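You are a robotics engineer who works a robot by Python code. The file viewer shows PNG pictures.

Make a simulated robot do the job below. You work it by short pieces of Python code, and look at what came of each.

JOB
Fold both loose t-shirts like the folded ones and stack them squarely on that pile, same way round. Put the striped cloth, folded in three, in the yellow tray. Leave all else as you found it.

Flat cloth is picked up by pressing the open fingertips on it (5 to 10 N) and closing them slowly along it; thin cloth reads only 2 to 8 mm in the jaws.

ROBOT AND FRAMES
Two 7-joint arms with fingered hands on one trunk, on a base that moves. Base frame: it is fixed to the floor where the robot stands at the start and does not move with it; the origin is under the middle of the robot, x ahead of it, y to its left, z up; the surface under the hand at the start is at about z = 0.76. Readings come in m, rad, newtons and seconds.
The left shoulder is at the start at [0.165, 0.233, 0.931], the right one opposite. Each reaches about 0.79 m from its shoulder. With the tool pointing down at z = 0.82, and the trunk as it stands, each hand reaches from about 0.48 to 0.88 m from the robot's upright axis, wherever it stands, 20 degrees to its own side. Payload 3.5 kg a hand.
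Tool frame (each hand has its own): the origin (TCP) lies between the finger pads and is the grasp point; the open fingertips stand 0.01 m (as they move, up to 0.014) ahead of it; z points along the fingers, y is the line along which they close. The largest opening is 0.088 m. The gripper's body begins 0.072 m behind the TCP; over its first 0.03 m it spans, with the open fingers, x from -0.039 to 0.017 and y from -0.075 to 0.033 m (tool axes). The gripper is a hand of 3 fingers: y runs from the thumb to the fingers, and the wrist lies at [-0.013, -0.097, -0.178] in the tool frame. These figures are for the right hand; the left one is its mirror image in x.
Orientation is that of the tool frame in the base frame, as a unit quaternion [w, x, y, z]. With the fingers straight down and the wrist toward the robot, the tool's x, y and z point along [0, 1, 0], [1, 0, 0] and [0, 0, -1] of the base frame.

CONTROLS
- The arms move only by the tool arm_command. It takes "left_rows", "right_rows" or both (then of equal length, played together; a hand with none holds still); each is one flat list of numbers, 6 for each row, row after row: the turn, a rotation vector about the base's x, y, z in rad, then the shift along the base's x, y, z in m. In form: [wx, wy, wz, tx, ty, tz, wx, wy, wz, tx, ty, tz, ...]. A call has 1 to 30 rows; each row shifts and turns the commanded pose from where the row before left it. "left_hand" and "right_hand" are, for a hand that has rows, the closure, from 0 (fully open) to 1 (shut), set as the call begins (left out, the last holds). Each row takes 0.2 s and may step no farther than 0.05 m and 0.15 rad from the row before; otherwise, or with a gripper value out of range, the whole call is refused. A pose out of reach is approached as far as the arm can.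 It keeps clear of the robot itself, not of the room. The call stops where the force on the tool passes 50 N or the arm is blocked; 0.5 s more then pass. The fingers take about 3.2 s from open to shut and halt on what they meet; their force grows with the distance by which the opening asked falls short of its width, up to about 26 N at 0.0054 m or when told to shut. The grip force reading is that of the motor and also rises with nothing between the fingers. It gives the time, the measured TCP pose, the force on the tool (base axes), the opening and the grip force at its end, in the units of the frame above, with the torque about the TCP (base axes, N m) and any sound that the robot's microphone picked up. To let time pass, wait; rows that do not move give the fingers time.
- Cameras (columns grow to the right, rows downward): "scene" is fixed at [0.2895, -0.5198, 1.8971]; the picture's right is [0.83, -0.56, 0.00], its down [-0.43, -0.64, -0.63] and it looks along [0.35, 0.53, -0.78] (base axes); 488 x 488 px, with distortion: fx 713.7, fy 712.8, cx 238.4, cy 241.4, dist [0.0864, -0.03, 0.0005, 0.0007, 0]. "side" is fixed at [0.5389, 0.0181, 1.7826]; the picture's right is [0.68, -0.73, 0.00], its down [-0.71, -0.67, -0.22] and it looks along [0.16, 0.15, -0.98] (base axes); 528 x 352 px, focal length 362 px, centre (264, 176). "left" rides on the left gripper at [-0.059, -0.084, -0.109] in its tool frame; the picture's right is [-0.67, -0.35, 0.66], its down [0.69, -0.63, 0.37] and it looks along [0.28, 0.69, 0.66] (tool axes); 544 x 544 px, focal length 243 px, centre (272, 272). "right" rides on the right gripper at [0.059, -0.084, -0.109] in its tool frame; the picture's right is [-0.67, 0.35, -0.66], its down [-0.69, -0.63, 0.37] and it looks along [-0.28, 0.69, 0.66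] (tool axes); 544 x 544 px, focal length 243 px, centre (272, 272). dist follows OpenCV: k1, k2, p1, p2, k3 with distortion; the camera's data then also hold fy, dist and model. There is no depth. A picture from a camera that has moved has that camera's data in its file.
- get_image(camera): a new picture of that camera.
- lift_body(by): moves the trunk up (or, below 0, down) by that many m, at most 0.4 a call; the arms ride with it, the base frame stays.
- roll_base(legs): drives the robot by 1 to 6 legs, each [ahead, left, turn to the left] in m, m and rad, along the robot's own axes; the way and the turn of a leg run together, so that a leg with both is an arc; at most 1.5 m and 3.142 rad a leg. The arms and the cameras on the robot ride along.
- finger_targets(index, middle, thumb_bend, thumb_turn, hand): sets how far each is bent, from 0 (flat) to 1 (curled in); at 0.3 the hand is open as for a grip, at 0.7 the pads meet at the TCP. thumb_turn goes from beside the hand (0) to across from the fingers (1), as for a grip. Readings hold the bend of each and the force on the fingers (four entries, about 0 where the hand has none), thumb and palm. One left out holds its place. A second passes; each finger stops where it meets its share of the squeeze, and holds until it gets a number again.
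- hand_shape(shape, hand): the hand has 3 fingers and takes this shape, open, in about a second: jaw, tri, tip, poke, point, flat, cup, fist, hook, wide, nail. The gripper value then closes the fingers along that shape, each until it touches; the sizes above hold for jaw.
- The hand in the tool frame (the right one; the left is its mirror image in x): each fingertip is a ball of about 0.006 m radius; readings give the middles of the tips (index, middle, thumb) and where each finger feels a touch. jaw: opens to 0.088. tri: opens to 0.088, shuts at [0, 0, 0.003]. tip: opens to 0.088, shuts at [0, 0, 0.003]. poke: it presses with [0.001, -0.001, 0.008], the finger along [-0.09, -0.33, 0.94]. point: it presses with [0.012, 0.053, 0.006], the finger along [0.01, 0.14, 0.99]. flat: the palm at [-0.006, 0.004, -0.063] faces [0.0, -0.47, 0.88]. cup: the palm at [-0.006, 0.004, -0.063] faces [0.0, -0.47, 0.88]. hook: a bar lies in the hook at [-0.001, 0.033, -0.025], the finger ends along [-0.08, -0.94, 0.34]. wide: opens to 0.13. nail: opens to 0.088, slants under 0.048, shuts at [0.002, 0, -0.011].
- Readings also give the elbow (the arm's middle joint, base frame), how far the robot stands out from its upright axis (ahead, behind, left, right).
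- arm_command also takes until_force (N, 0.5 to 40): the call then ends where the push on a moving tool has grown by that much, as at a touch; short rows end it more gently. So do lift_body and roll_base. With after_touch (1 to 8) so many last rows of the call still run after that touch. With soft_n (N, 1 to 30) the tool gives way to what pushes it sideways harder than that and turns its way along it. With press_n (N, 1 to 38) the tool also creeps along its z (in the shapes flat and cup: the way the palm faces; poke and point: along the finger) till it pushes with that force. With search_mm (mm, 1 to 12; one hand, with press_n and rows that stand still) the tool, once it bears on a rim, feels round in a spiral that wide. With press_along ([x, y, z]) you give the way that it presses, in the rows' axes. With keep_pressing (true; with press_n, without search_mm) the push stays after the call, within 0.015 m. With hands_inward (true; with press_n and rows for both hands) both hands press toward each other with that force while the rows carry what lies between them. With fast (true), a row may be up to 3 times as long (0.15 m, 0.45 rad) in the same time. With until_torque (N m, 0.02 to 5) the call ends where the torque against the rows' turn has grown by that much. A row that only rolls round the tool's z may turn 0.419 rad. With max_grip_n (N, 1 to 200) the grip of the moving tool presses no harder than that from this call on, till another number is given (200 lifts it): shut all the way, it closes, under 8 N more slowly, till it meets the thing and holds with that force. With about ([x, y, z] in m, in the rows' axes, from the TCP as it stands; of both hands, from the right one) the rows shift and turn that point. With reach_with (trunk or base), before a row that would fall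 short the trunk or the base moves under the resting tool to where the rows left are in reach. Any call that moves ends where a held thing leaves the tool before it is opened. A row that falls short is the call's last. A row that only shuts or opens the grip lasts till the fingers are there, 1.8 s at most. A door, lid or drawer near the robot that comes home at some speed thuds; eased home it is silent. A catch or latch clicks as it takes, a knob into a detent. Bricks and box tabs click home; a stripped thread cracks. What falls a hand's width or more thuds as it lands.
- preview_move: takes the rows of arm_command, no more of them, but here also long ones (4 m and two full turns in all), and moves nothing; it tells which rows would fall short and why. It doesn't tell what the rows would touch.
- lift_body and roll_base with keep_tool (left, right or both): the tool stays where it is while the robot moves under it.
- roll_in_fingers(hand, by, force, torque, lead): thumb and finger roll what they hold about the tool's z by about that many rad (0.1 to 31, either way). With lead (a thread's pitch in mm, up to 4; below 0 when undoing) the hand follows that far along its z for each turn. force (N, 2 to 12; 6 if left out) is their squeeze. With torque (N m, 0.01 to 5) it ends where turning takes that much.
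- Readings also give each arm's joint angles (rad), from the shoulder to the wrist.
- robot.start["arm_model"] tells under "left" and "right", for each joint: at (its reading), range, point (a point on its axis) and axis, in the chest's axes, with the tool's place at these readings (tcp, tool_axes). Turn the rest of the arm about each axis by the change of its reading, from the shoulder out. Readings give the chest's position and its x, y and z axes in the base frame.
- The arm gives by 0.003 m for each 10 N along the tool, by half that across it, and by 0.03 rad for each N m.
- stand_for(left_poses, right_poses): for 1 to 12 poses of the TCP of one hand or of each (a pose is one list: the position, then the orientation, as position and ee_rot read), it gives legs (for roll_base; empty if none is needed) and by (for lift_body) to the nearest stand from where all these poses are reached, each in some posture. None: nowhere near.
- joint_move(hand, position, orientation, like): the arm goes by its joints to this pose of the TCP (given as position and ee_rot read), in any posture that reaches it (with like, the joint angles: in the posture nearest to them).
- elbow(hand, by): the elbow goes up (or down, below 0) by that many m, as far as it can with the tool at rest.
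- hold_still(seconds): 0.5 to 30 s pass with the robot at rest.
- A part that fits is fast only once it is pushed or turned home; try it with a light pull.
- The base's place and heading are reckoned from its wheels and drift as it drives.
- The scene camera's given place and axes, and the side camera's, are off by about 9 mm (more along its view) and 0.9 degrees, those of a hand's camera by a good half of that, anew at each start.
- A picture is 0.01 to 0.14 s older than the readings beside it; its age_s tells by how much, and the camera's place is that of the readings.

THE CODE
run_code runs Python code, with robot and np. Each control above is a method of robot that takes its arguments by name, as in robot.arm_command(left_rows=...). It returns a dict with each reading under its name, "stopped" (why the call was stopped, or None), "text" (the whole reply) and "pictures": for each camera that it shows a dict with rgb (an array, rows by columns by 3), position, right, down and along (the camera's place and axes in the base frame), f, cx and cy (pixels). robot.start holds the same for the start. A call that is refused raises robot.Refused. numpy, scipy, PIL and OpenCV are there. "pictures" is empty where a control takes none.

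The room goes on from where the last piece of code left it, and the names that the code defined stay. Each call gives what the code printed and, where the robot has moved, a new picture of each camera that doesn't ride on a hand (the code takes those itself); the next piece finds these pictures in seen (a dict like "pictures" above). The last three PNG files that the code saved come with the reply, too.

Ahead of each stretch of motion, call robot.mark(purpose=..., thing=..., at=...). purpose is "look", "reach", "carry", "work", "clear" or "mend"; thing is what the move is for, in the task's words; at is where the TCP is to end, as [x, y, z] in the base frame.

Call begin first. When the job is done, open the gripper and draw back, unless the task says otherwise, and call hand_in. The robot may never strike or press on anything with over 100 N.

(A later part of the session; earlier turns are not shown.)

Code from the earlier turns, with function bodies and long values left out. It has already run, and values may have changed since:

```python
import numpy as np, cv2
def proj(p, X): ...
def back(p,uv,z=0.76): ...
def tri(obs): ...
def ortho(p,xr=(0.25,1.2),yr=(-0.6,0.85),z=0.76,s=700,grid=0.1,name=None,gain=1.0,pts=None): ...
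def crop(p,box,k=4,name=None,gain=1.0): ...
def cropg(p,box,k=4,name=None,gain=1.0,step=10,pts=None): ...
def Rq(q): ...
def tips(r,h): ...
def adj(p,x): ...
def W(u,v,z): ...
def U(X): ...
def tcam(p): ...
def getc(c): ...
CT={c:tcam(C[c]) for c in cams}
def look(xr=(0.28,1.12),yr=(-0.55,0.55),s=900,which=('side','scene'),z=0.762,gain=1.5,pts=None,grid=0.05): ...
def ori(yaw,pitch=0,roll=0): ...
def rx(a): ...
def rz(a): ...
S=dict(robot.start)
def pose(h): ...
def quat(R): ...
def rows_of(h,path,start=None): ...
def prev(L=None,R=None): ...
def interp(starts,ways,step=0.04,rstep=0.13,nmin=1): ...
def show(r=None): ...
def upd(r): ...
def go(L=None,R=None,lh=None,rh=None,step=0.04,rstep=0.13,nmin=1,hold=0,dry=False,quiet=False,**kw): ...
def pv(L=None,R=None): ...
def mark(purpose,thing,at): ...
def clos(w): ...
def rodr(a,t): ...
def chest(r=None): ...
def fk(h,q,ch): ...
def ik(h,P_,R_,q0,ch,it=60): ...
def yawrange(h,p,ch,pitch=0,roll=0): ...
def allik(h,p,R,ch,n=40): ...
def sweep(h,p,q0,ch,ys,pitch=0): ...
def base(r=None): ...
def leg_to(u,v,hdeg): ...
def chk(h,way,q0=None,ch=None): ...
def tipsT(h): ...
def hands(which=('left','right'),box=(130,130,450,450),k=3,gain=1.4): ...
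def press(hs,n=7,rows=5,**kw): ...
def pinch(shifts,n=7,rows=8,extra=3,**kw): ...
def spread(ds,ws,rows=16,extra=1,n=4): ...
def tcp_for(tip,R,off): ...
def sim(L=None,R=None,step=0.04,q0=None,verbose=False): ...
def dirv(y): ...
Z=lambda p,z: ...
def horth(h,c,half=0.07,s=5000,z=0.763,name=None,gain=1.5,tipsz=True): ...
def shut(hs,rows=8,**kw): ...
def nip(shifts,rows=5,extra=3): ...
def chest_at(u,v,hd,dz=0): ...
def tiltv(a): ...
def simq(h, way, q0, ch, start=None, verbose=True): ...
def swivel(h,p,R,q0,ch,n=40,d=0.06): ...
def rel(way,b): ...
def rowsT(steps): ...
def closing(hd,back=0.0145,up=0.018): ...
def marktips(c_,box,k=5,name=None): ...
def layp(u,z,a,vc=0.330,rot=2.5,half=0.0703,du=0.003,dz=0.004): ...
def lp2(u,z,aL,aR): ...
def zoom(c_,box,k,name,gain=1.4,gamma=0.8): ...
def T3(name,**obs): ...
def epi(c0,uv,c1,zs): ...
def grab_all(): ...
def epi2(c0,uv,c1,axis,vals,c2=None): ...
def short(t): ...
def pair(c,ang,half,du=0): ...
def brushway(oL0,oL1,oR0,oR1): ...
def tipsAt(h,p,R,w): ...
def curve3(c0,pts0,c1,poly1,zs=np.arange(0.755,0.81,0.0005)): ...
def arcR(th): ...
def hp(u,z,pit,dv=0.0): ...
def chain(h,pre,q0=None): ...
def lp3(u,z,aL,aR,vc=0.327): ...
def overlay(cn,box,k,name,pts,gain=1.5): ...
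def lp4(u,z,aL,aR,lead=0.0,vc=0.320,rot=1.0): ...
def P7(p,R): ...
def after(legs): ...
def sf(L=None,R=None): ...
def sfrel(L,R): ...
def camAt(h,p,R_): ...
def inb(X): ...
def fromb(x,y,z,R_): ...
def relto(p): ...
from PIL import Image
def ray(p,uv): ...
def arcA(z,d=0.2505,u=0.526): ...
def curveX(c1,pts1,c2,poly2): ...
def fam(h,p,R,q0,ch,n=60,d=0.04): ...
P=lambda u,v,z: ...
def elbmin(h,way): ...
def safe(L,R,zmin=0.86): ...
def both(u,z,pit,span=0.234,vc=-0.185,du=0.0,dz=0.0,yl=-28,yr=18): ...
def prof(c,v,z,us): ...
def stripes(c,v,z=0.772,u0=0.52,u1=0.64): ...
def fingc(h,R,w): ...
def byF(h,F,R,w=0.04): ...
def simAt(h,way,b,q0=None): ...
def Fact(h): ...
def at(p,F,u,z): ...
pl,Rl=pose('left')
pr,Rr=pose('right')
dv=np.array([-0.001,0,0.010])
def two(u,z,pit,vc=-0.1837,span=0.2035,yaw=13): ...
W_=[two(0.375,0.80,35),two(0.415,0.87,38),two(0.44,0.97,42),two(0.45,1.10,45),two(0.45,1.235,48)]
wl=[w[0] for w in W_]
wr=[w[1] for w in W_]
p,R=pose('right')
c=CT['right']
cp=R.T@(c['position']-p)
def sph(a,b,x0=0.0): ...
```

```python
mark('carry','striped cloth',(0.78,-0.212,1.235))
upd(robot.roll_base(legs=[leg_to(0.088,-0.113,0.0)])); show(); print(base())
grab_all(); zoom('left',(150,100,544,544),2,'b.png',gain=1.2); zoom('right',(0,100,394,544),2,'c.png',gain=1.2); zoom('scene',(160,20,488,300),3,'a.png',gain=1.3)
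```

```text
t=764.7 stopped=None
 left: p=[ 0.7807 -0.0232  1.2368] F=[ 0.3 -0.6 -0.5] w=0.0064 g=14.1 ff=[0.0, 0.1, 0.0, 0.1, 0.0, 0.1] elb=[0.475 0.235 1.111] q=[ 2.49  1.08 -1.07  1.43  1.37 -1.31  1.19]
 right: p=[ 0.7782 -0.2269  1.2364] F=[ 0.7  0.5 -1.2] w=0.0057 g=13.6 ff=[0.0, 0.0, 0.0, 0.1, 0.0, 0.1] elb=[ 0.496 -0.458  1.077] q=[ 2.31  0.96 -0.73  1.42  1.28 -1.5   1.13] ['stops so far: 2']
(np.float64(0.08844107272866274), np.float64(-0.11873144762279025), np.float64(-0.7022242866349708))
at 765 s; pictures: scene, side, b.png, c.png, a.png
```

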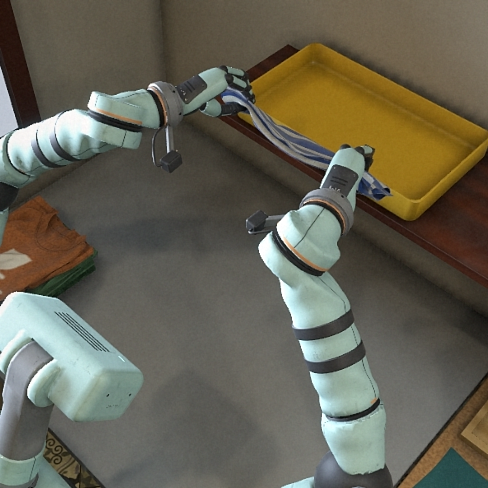

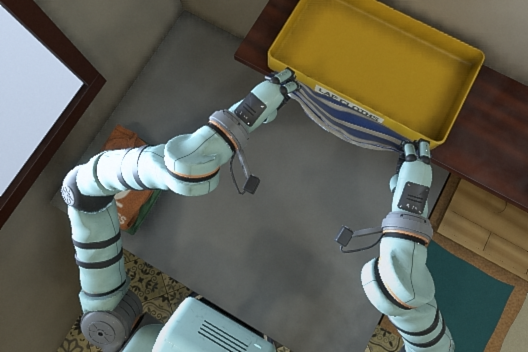

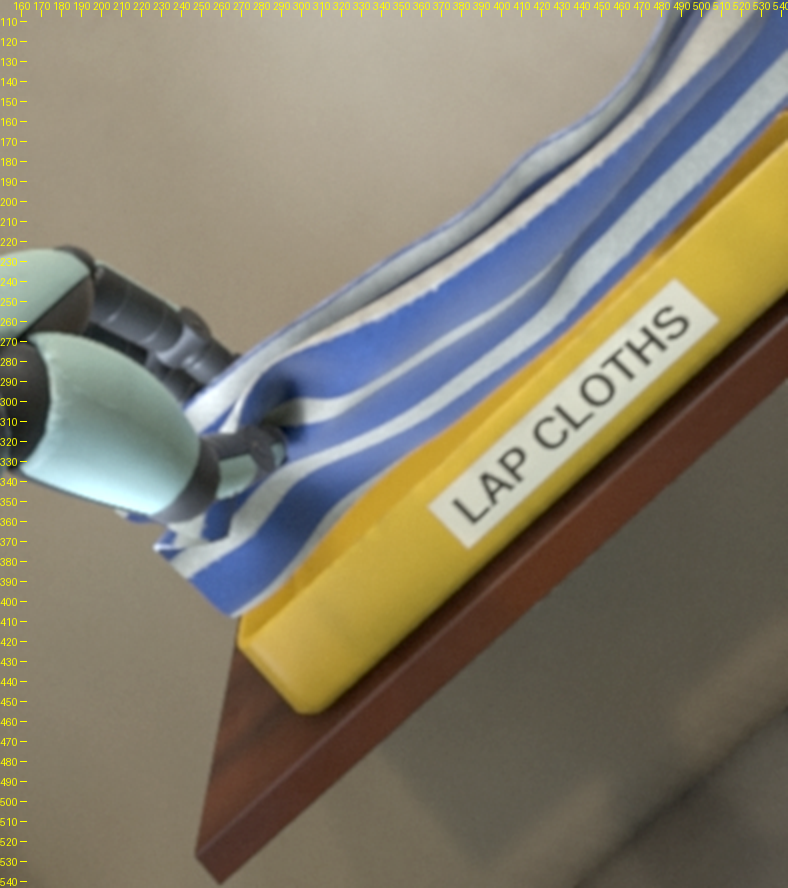

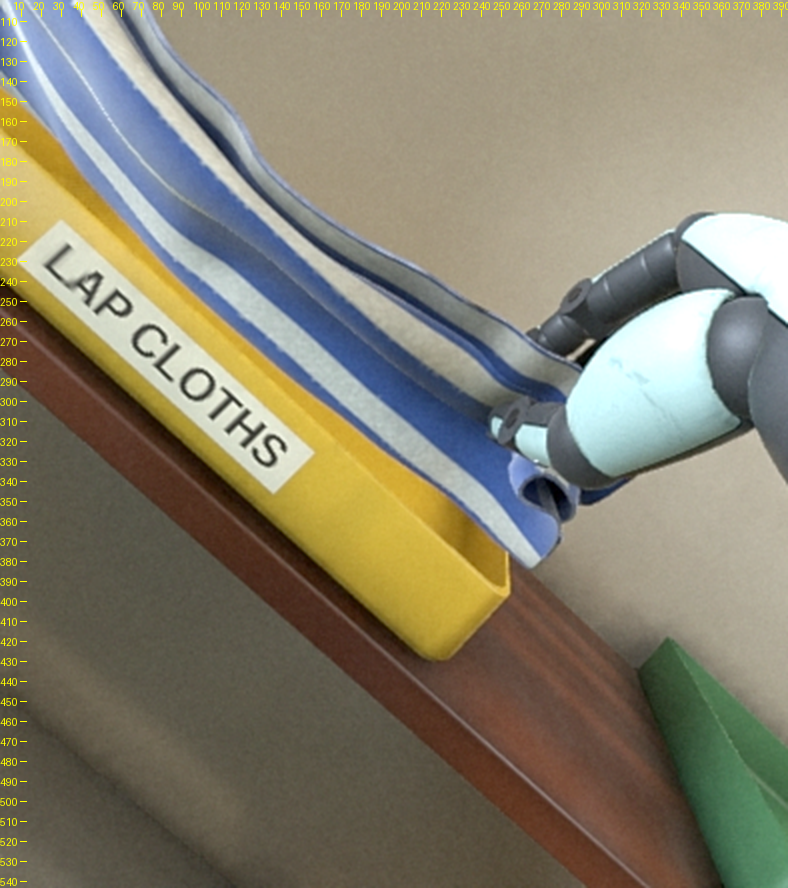

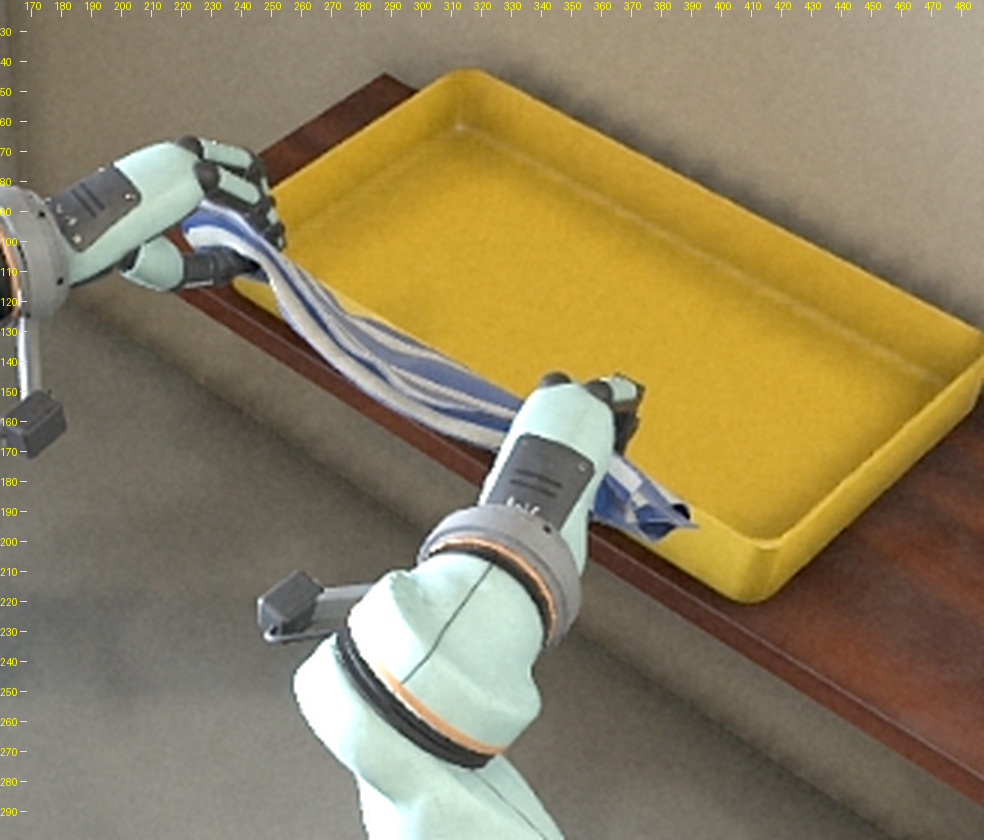

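```python
T3('TL',left=(363.5,353),right=(29,209)); T3('TR',left=(488,238),right=(155.5,325.5)); T3('BR',left=(508,259),right=(137,346)); T3('BL',left=(384,373),right=(8,230))
T3('TLfix',scene=(282.5,129),side=(315,84)); T3('TRfix',scene=(353.3,171.7),side=(383.5,118))
def onU(c,uv,u): 
    d=ray(CT[c],uv); o=CT[c]['position']; return np.round(o+d*(u-o[0])/d[0],4)
for c,uv in [('left',(380,328)),('left',(300,396)),('left',(500,216)),('right',(100,265)),('right',(200,355)),('right',(40,207)),('left',(269,421)),('right',(254,393)),('left',(305,456)),('right',(218,429))]: print(c,uv,onU(c,uv,0.848),onU(c,uv,0.858))
from PIL import ImageDraw
def ov(c,pts,name,k=2):
    im=Image.fromarray(CT[c]['rgb']).resize((CT[c]['rgb'].shape[1]*k,CT[c]['rgb'].shape[0]*k),Image.LANCZOS); d=ImageDraw.Draw(im)
    for X in pts:
        x,y=(np.ravel(proj(CT[c],np.array(X)))+0.5)*k; d.ellipse([x-2,y-2,x+2,y+2],fill=(255,0,0))
    im.save(name)
pts=[(0.847,v,z) for v in np.linspace(0.072,-0.288,13) for z in (1.117,1.165)]+[(u,v,1.165) for u in np.linspace(0.847,1.052,6) for v in (0.072,-0.288)]
ov('left',pts,'a.png'); ov('right',pts,'b.png'); ov('side',pts,'c.png')
```

```text
TL [ 0.8574 -0.0457  1.1588] [0.0011 0.0011]
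TR [ 0.853  -0.1853  1.1605] [0.0007 0.0007]
BR [ 0.8566 -0.1862  1.1359] [0.0005 0.0005]
BL [ 0.858  -0.0464  1.1348] [0.0009 0.0009]
TLfix [ 0.8477 -0.0398  1.1529] [0.0004 0.0004]
TRfix [ 0.8493 -0.1788  1.1533] [0.0003 0.0003]
left (380, 328) [ 0.848  -0.0699  1.1694] [ 0.858  -0.071   1.1655]
left (300, 396) [0.848  0.0178 1.1733] [0.858  0.0209 1.1697]
left (500, 216) [ 0.848  -0.2008  1.1695] [ 0.858  -0.2082  1.1656]
right (100, 265) [ 0.848  -0.1203  1.167 ] [ 0.858  -0.1161  1.1632]
right (200, 355) [ 0.848  -0.2292  1.1688] [ 0.858  -0.2303  1.1651]
right (40, 207) [ 0.848  -0.0567  1.1683] [ 0.858  -0.0495  1.1645]
left (269, 421) [0.848  0.0519 1.1757] [0.858  0.0566 1.1721]
right (254, 393) [ 0.848  -0.2855  1.1763] [ 0.858  -0.2892  1.1729]
left (305, 456) [0.848  0.0492 1.135 ] [0.858  0.0538 1.1295]
right (218, 429) [ 0.848  -0.2843  1.1343] [ 0.858  -0.288   1.1289]
at 765 s; pictures: a.png, b.png, c.png
```

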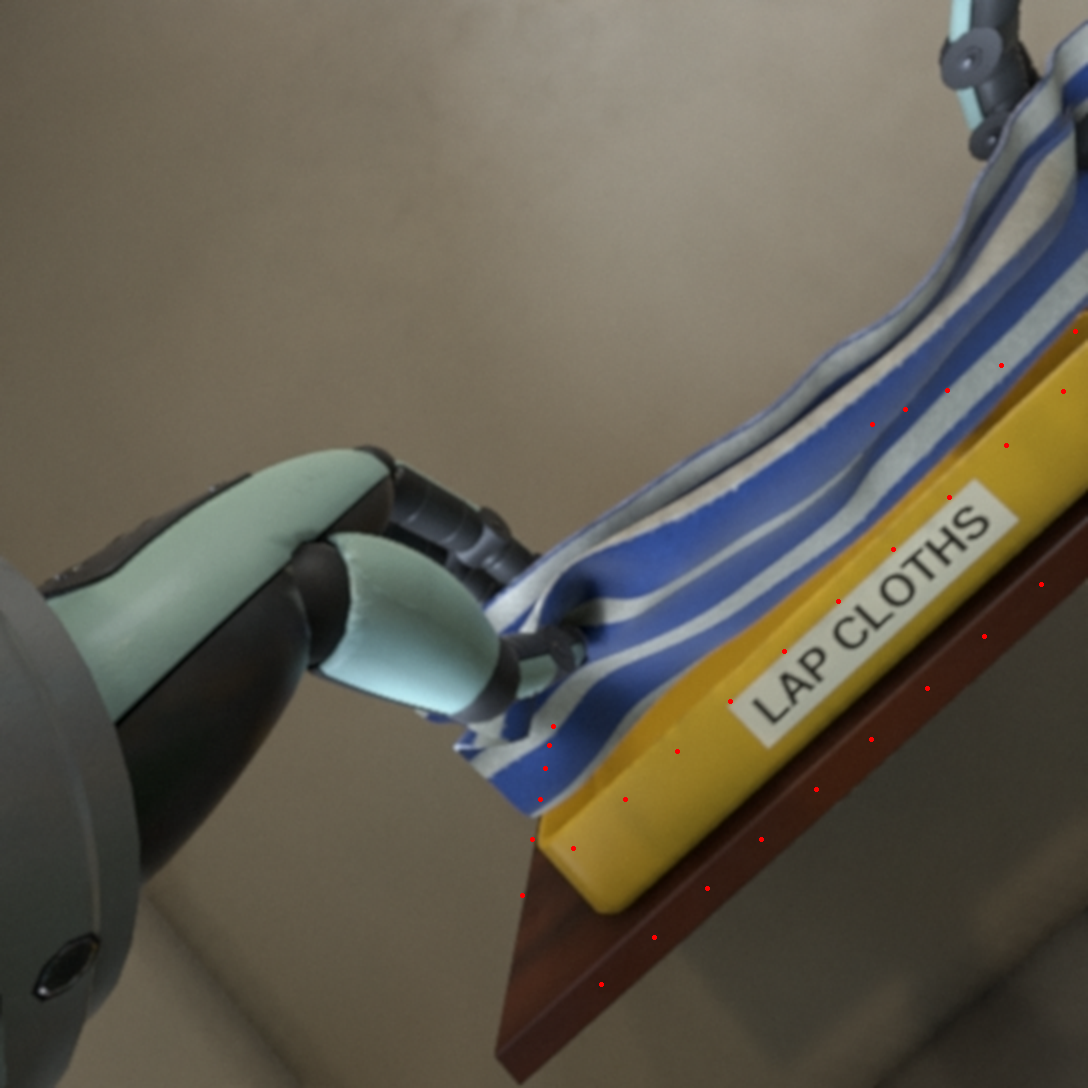

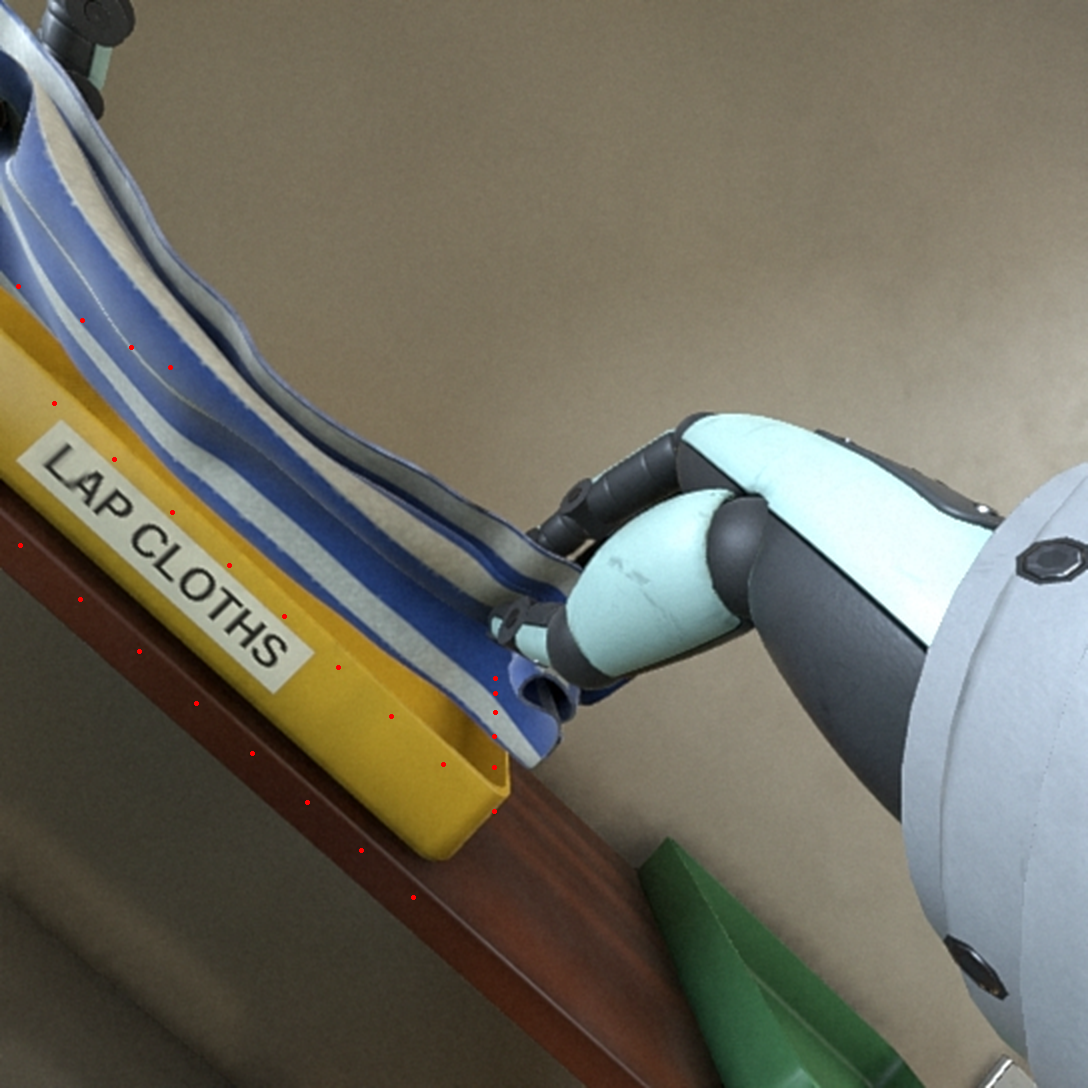

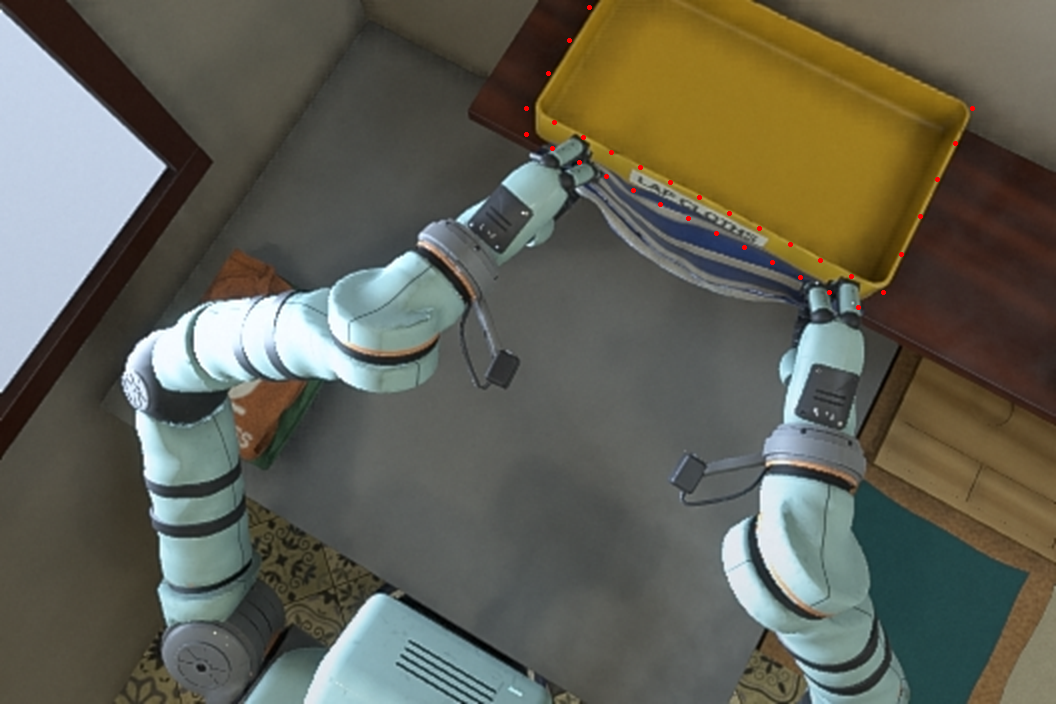

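```python
vc=-0.1185
W_=[two(0.84,1.237,48,vc=-0.121),two(0.888,1.222,45,vc=vc),two(0.914,1.195,41,vc=vc),two(0.926,1.170,38,vc=vc)]
W2=[two(0.929,1.149,37,vc=vc)]
wl=[w[0] for w in W_]; wr=[w[1] for w in W_]
sim(wl+[W2[0][0]],wr+[W2[0][1]])
if safe(wl+[W2[0][0]],wr+[W2[0][1]],0.95):
    mark('carry','striped cloth',W2[0][1][0])
    go(L=wl,R=wr,step=0.014)
    grab_all(); zoom('left',(150,100,544,544),2,'b.png',gain=1.2); zoom('right',(0,100,394,544),2,'c.png',gain=1.2); zoom('scene',(200,20,488,260),4,'a.png',gain=1.3)
```

```text
left: maxerr 0.000 elbow zmin 1.083 v[0.11,0.22] end [0.52 0.12 1.08] wrist zmin 1.23 zmax 1.28 umax 0.75 vmax 0.04 qend [ 2.4   0.67 -1.06  0.55  1.46 -1.02  0.54] q4[0.45,1.28]
 right: maxerr 0.001 elbow zmin 1.074 v[-0.44,-0.31] end [ 0.52 -0.33  1.08] wrist zmin 1.23 zmax 1.28 umax 0.75 vmax -0.27 qend [ 2.39  0.54 -0.76  0.39  1.26 -1.04  0.42] q4[0.19,1.25]
7 rows: every row is in reach
left elbow min 1.083; right elbow min 1.074; OK
t=769.1 stopped=None
 left: p=[ 0.9292 -0.0165  1.1697] F=[-0.1 -1.2 -0.2] w=0.0064 g=14.1 ff=[0.0, 0.1, 0.0, 0.1, 0.0, 0.1] elb=[0.516 0.109 1.095] q=[ 2.46  0.63 -1.    0.45  1.46 -1.04  0.48]
 right: p=[ 0.9277 -0.22    1.1711] F=[-0.8  0.2  0.2] w=0.0057 g=14.5 ff=[0.1, 0.1, 0.0, 0.0, 0.1, 0.0] elb=[ 0.499 -0.308  1.108] q=[ 2.51  0.45 -0.46  0.17  1.03 -1.03  0.26] ["left joints allow a turn about the tool's z of: [0.0, -0.349]", "right joints allow a turn about the tool's z of: [0.349, 0.0]", 'stops so far: 2']
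at 769 s; pictures: scene, side, b.png, c.png, a.png
```

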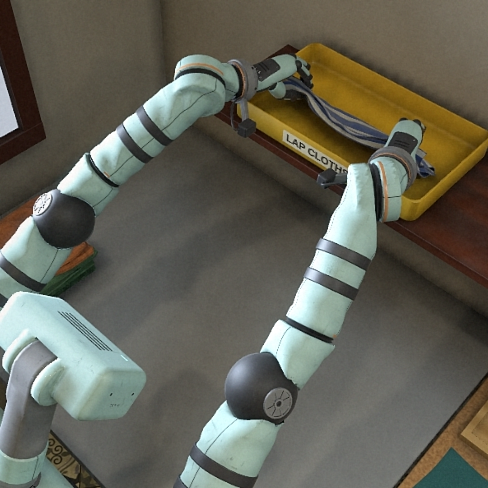

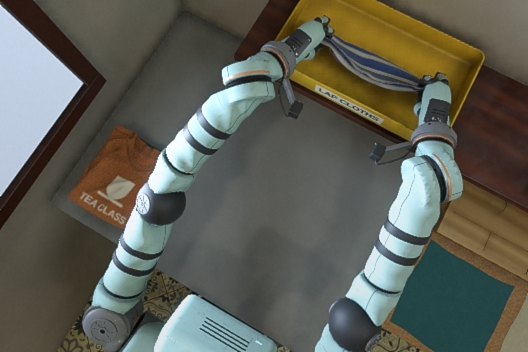

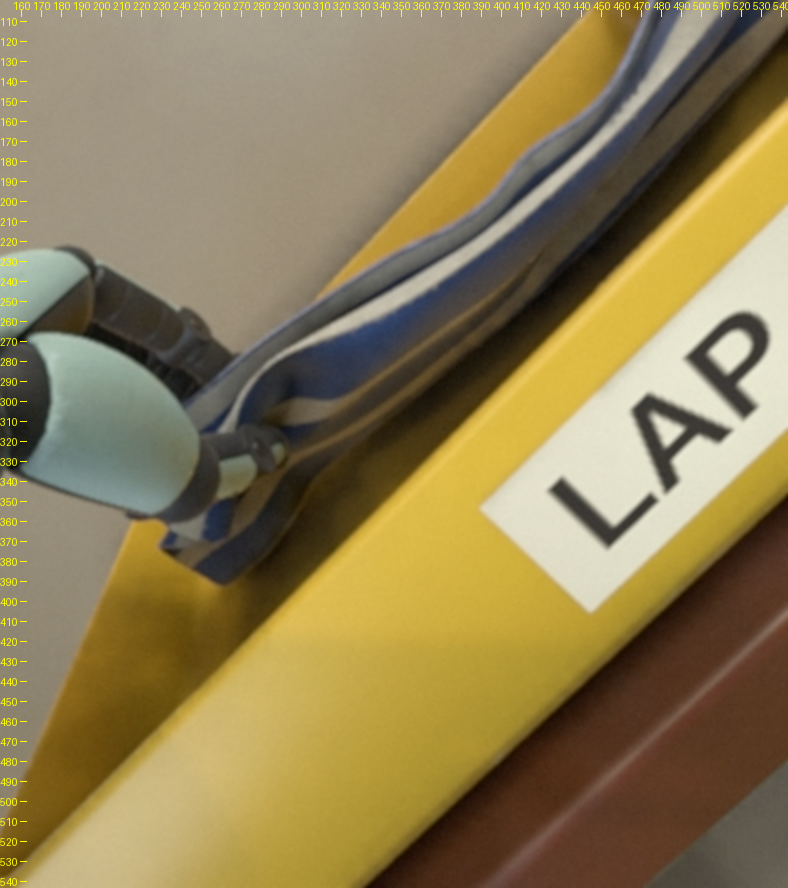

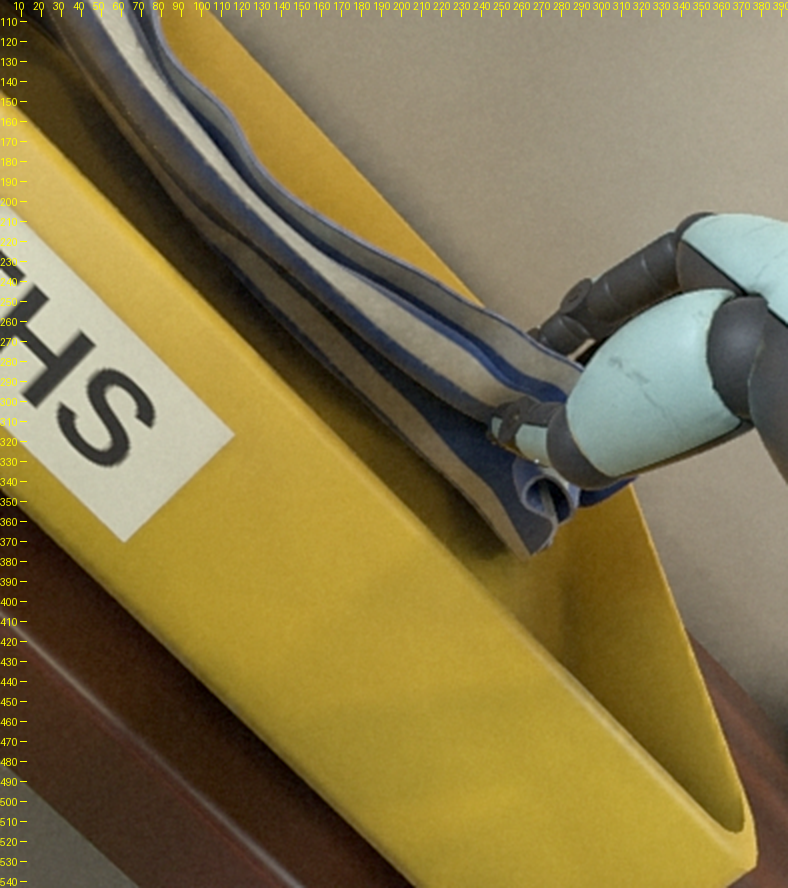

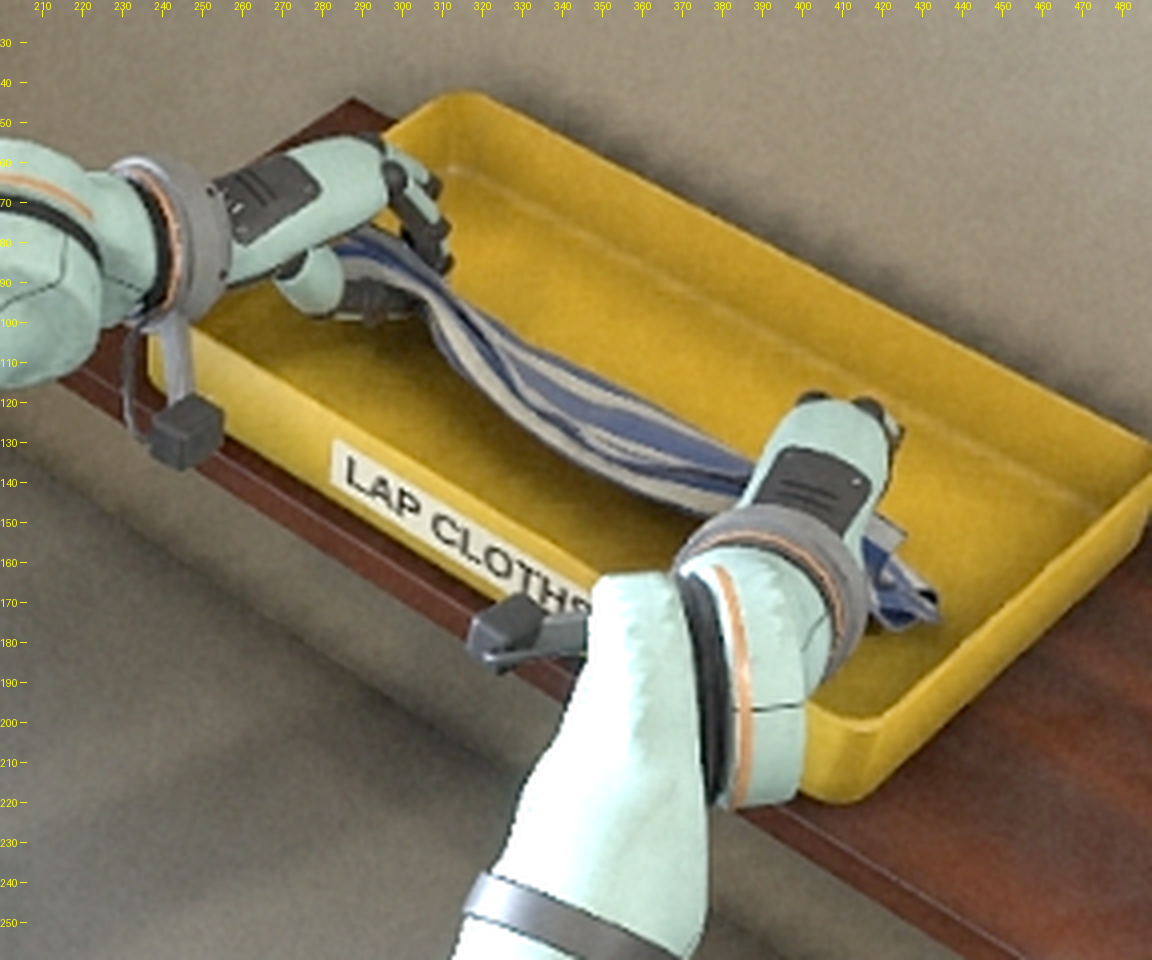

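```python
pl,_=pose('left'); pr,_=pose('right')
wl=[((0.930,-0.017,1.150),ori(-13,38))]; wr=[((0.929,-0.220,1.150),ori(13,38))]
if safe(wl,wr,0.95):
    go(L=wl,R=wr,step=0.005,until_force=8)
    grab_all(); zoom('left',(150,100,544,544),2,'b.png',gain=1.3); zoom('right',(0,100,394,544),2,'c.png',gain=1.3); zoom('scene',(200,20,488,260),4,'a.png',gain=1.3)
    print(np.round(tipsT('left'),4),np.round(tipsT('right'),4))
```

```text
left elbow min 1.078; right elbow min 1.064; OK
t=771.4 stopped=None
 left: p=[ 0.9284 -0.0165  1.1493] F=[ 0.1 -0.6  0.6] w=0.0064 g=14.3 ff=[0.0, 0.0, 0.1, 0.0, 0.0, 0.0] elb=[0.524 0.139 1.079] q=[ 2.38  0.72 -1.03  0.68  1.39 -1.05  0.64]
 right: p=[ 0.9287 -0.2203  1.1477] F=[-1.  -0.1  1.3] w=0.0057 g=14.1 ff=[0.0, 0.1, 0.0, 0.1, 0.0, 0.1] elb=[ 0.528 -0.347  1.056] q=[ 2.29  0.55 -0.47  0.59  1.02 -1.17  0.51] ["left joints allow a turn about the tool's z of: [0.175, -0.698]", "right joints allow a turn about the tool's z of: [0.524, -0.175]", 'stops so far: 2']
[[ 0.9353 -0.0239  1.1525]
 [ 0.9378 -0.0091  1.1522]
 [ 0.9248 -0.0168  1.1457]] [[ 0.9332 -0.2126  1.1501]
 [ 0.9358 -0.2277  1.1495]
 [ 0.9256 -0.2211  1.1437]]
at 771 s; pictures: scene, side, b.png, c.png, a.png
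```

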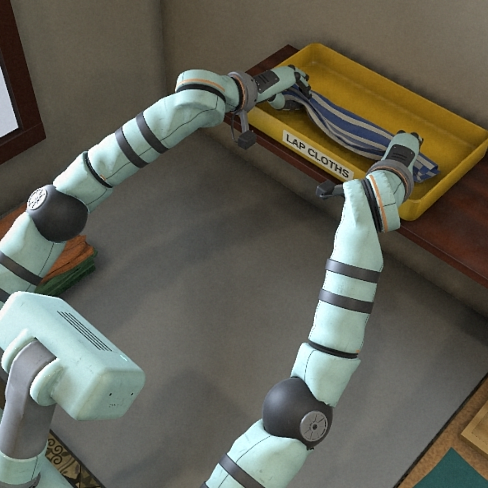

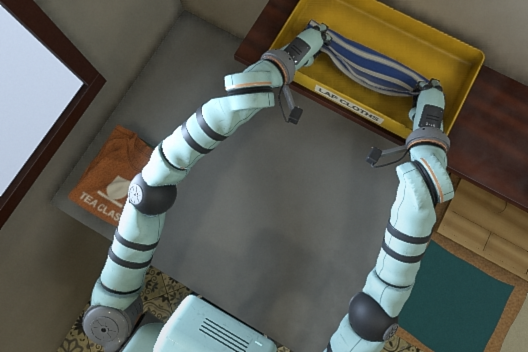

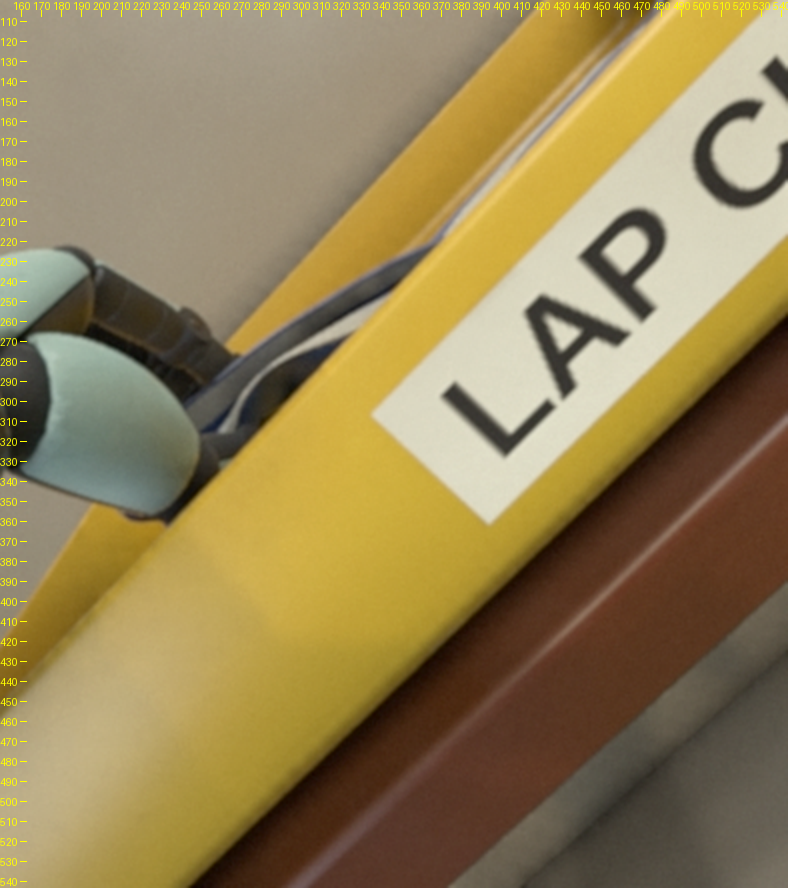

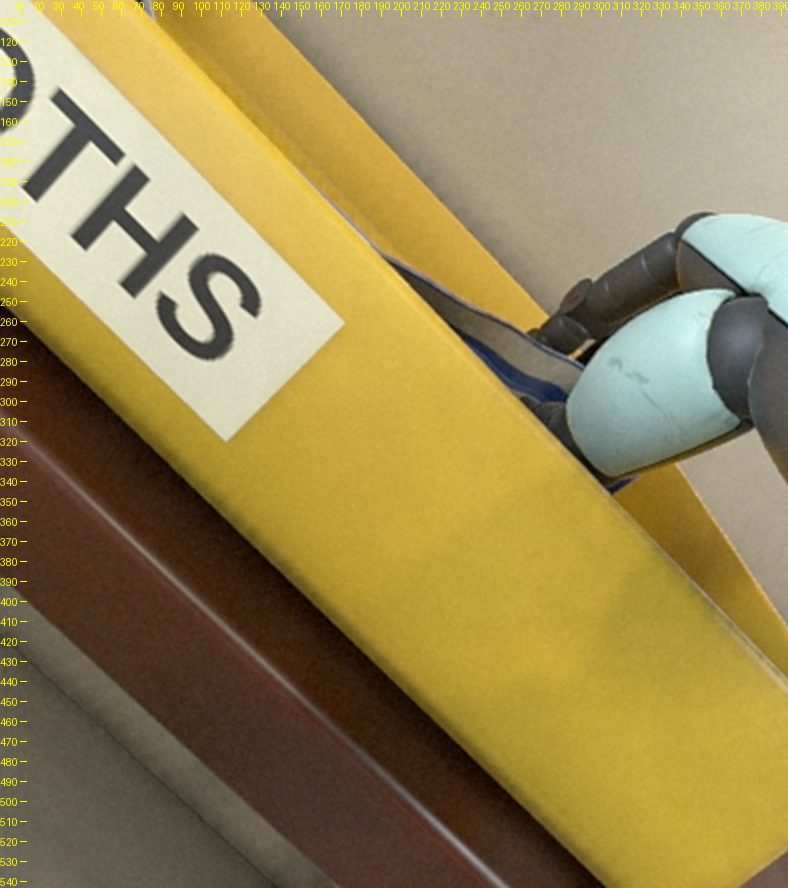

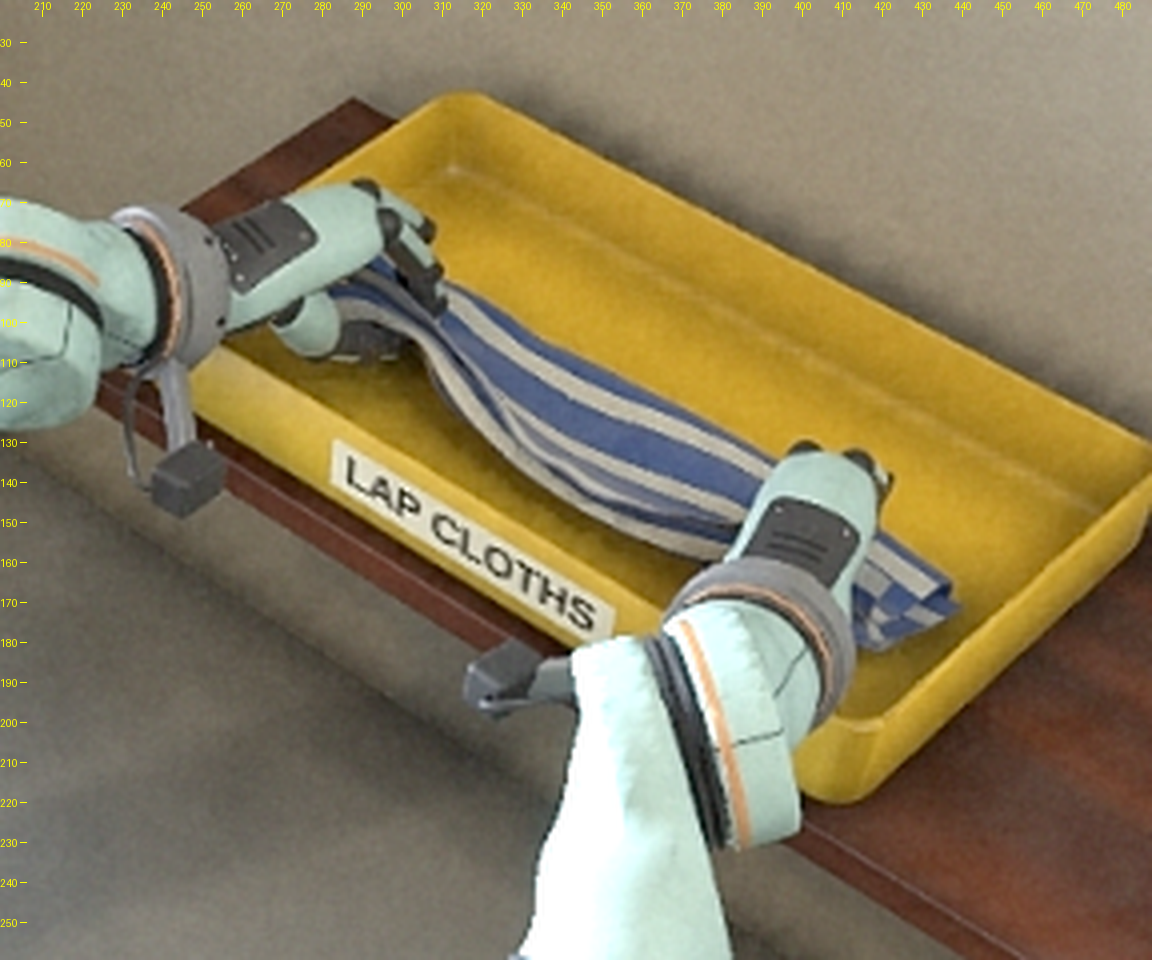

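```python
def two2(u,z,pit,sp): return ((u,-0.1185+sp/2,z),ori(-13,pit)),((u,-0.1185-sp/2,z),ori(13,pit))
A_=[two2(0.930,1.155,37,0.204)]
B_=[two2(0.922,1.164,36,0.208),two2(0.909,1.177,35,0.214),two2(0.892,1.192,34,0.220)]
mark('clear','striped cloth',(0.85,-0.235,1.23))
if safe([w[0] for w in A_+B_],[w[1] for w in A_+B_],0.95):
    go(L=[A_[0][0]],R=[A_[0][1]],lh=clos(0.03),rh=clos(0.03),nmin=4,hold=2)
    grab_all(); zoom('scene',(200,20,488,260),4,'a.png',gain=1.3)
    print(np.round(tipsT('left'),4),np.round(tipsT('right'),4))
    if S['stopped'] is None and min(S['left_width'],S['right_width'])>0.022 and max(S['left_grip_force'],S['right_grip_force'])<3:
        go(L=[w[0] for w in B_],R=[w[1] for w in B_],step=0.006)
        grab_all(); zoom('scene',(200,20,488,260),4,'b.png',gain=1.3); zoom('side',(255,0,495,160),4,'c.png',gain=1.3)
```

```text
left elbow min 1.078; right elbow min 1.060; OK
t=773.0 stopped=None
 left: p=[ 0.9304 -0.0171  1.1556] F=[-1.3 -0.5 -0.3] w=0.0293 g=0.1 ff=[0.0, 0.0, 0.0, 0.0, 0.0, 0.0] elb=[0.521 0.121 1.086] q=[ 2.42  0.66 -1.01  0.55  1.44 -1.05  0.54]
 right: p=[ 0.9306 -0.2204  1.1553] F=[-0.7  1.2  0.9] w=0.0297 g=0.1 ff=[0.0, 0.0, 0.1, 0.1, 0.1, 0.1] elb=[ 0.517 -0.329  1.078] q=[ 2.38  0.5  -0.47  0.41  1.03 -1.13  0.41] ["left joints allow a turn about the tool's z of: [0.175, -0.524]", "right joints allow a turn about the tool's z of: [0.349, 0.0]", 'stops so far: 2']
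[[ 0.9471 -0.0268  1.1668]
 [ 0.9501 -0.0125  1.1662]
 [ 0.9149 -0.014   1.1414]] [[ 0.9479 -0.2112  1.1659]
 [ 0.951  -0.2248  1.1655]
 [ 0.9139 -0.2238  1.1403]]
t=775.9 stopped=None
 left: p=[ 0.8923 -0.0079  1.1913] F=[-0.3 -0.   0.3] w=0.0295 g=0.1 ff=[0.0, 0.0, 0.0, 0.1, 0.1, 0.0] elb=[0.508 0.133 1.107] q=[ 2.48  0.71 -0.97  0.61  1.5  -1.26  0.62]
 right: p=[ 0.8911 -0.2286  1.1919] F=[-0.6  0.8  0.4] w=0.0297 g=0.2 ff=[0.0, 0.1, 0.0, 0.1, 0.0, 0.1] elb=[ 0.511 -0.342  1.093] q=[ 2.42  0.55 -0.42  0.53  1.09 -1.37  0.51] ["left joints allow a turn about the tool's z of: [0.175, -0.524]", "right joints allow a turn about the tool's z of: [0.524, -0.175]", 'stops so far: 2']
at 776 s; pictures: scene, side, a.png, b.png, c.png
```

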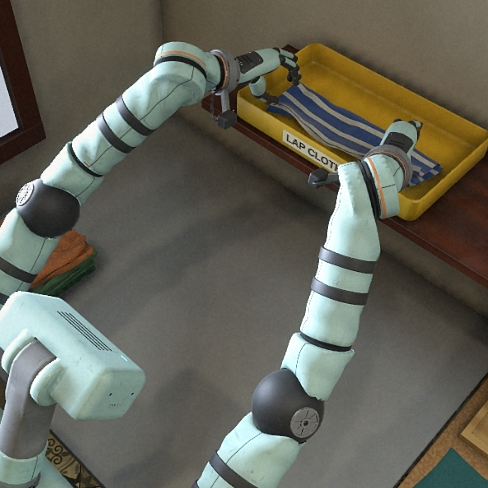

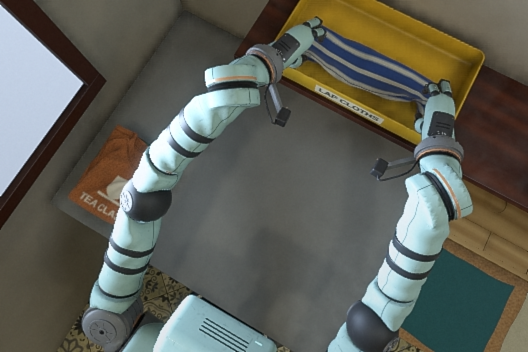

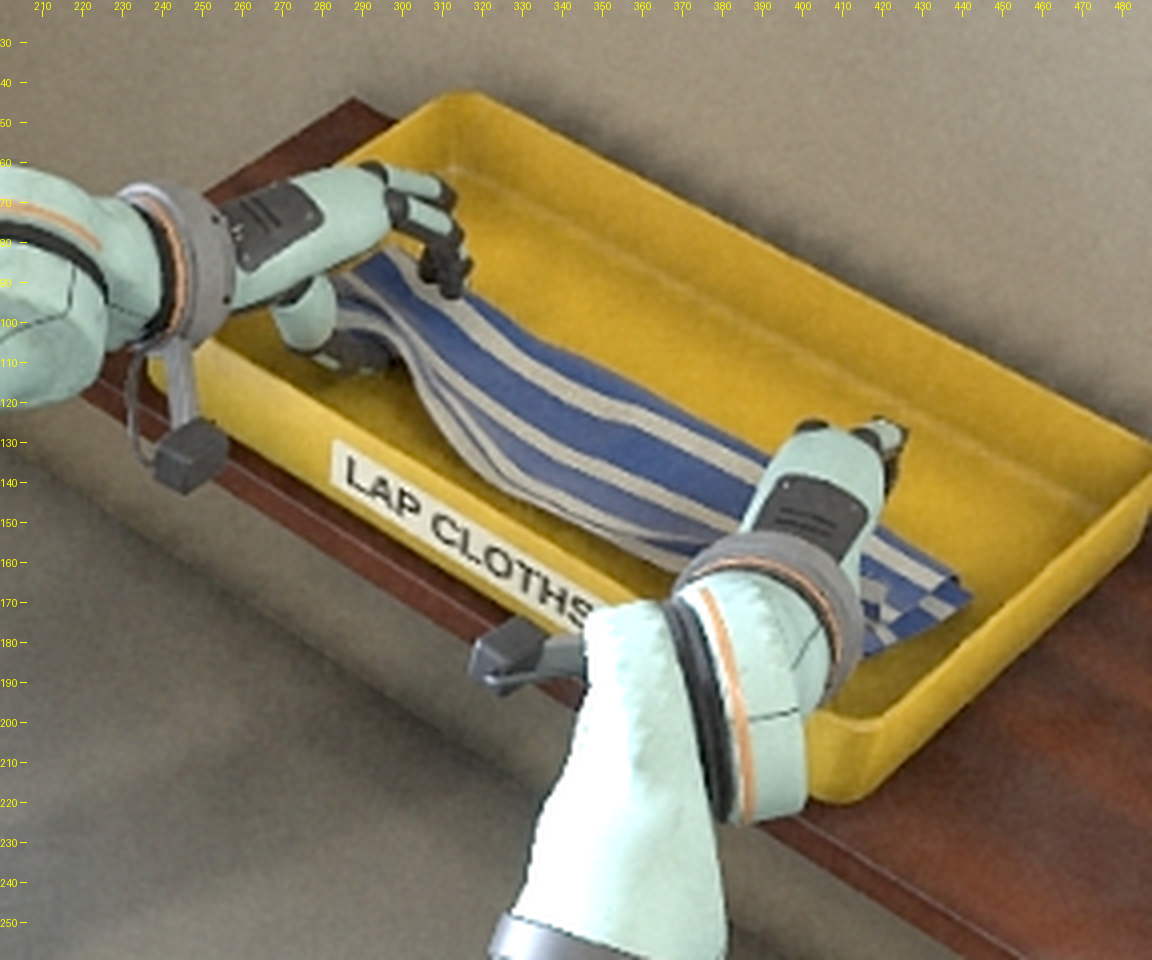

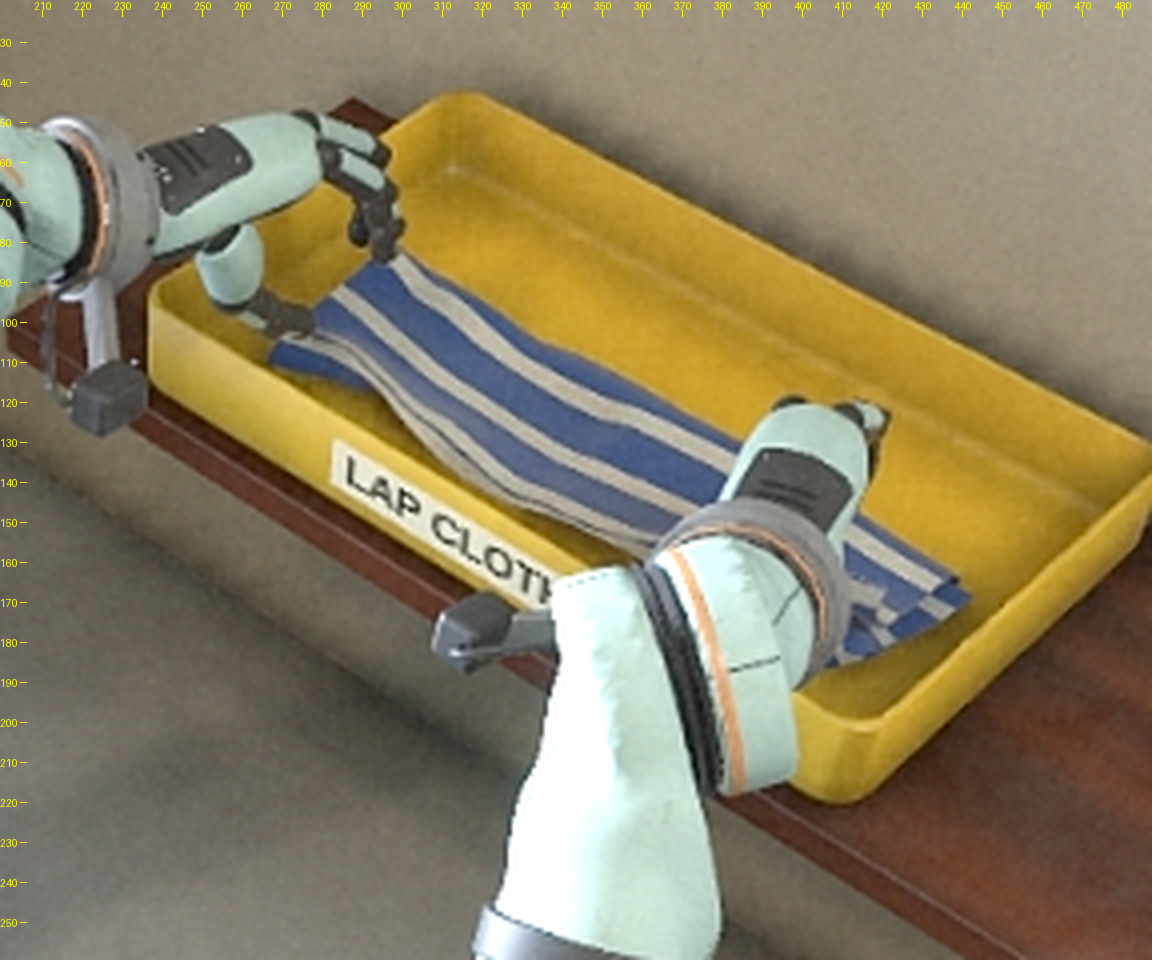

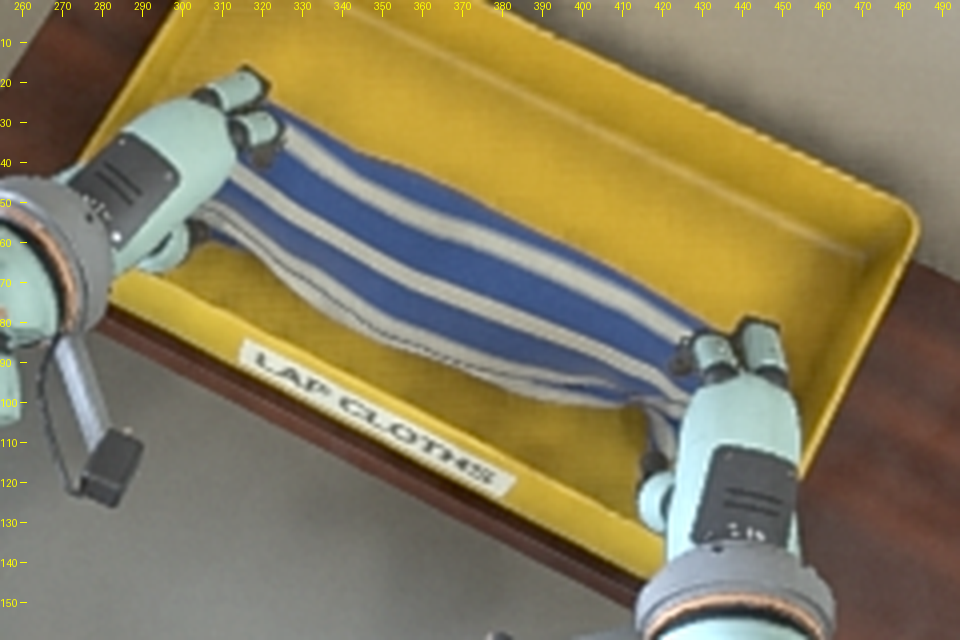

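```python
zoom('right',(110,170,370,430),4,'c.png',gain=1.7); zoom('left',(190,170,450,430),4,'b.png',gain=1.7); zoom('scene',(380,120,460,200),12,'a.png',gain=1.5)
print(np.round(tipsT('right'),4))
```

```text
[[ 0.909  -0.2193  1.2014]
 [ 0.9121 -0.2328  1.2011]
 [ 0.8737 -0.2323  1.1778]]
at 776 s; pictures: c.png, b.png, a.png
```

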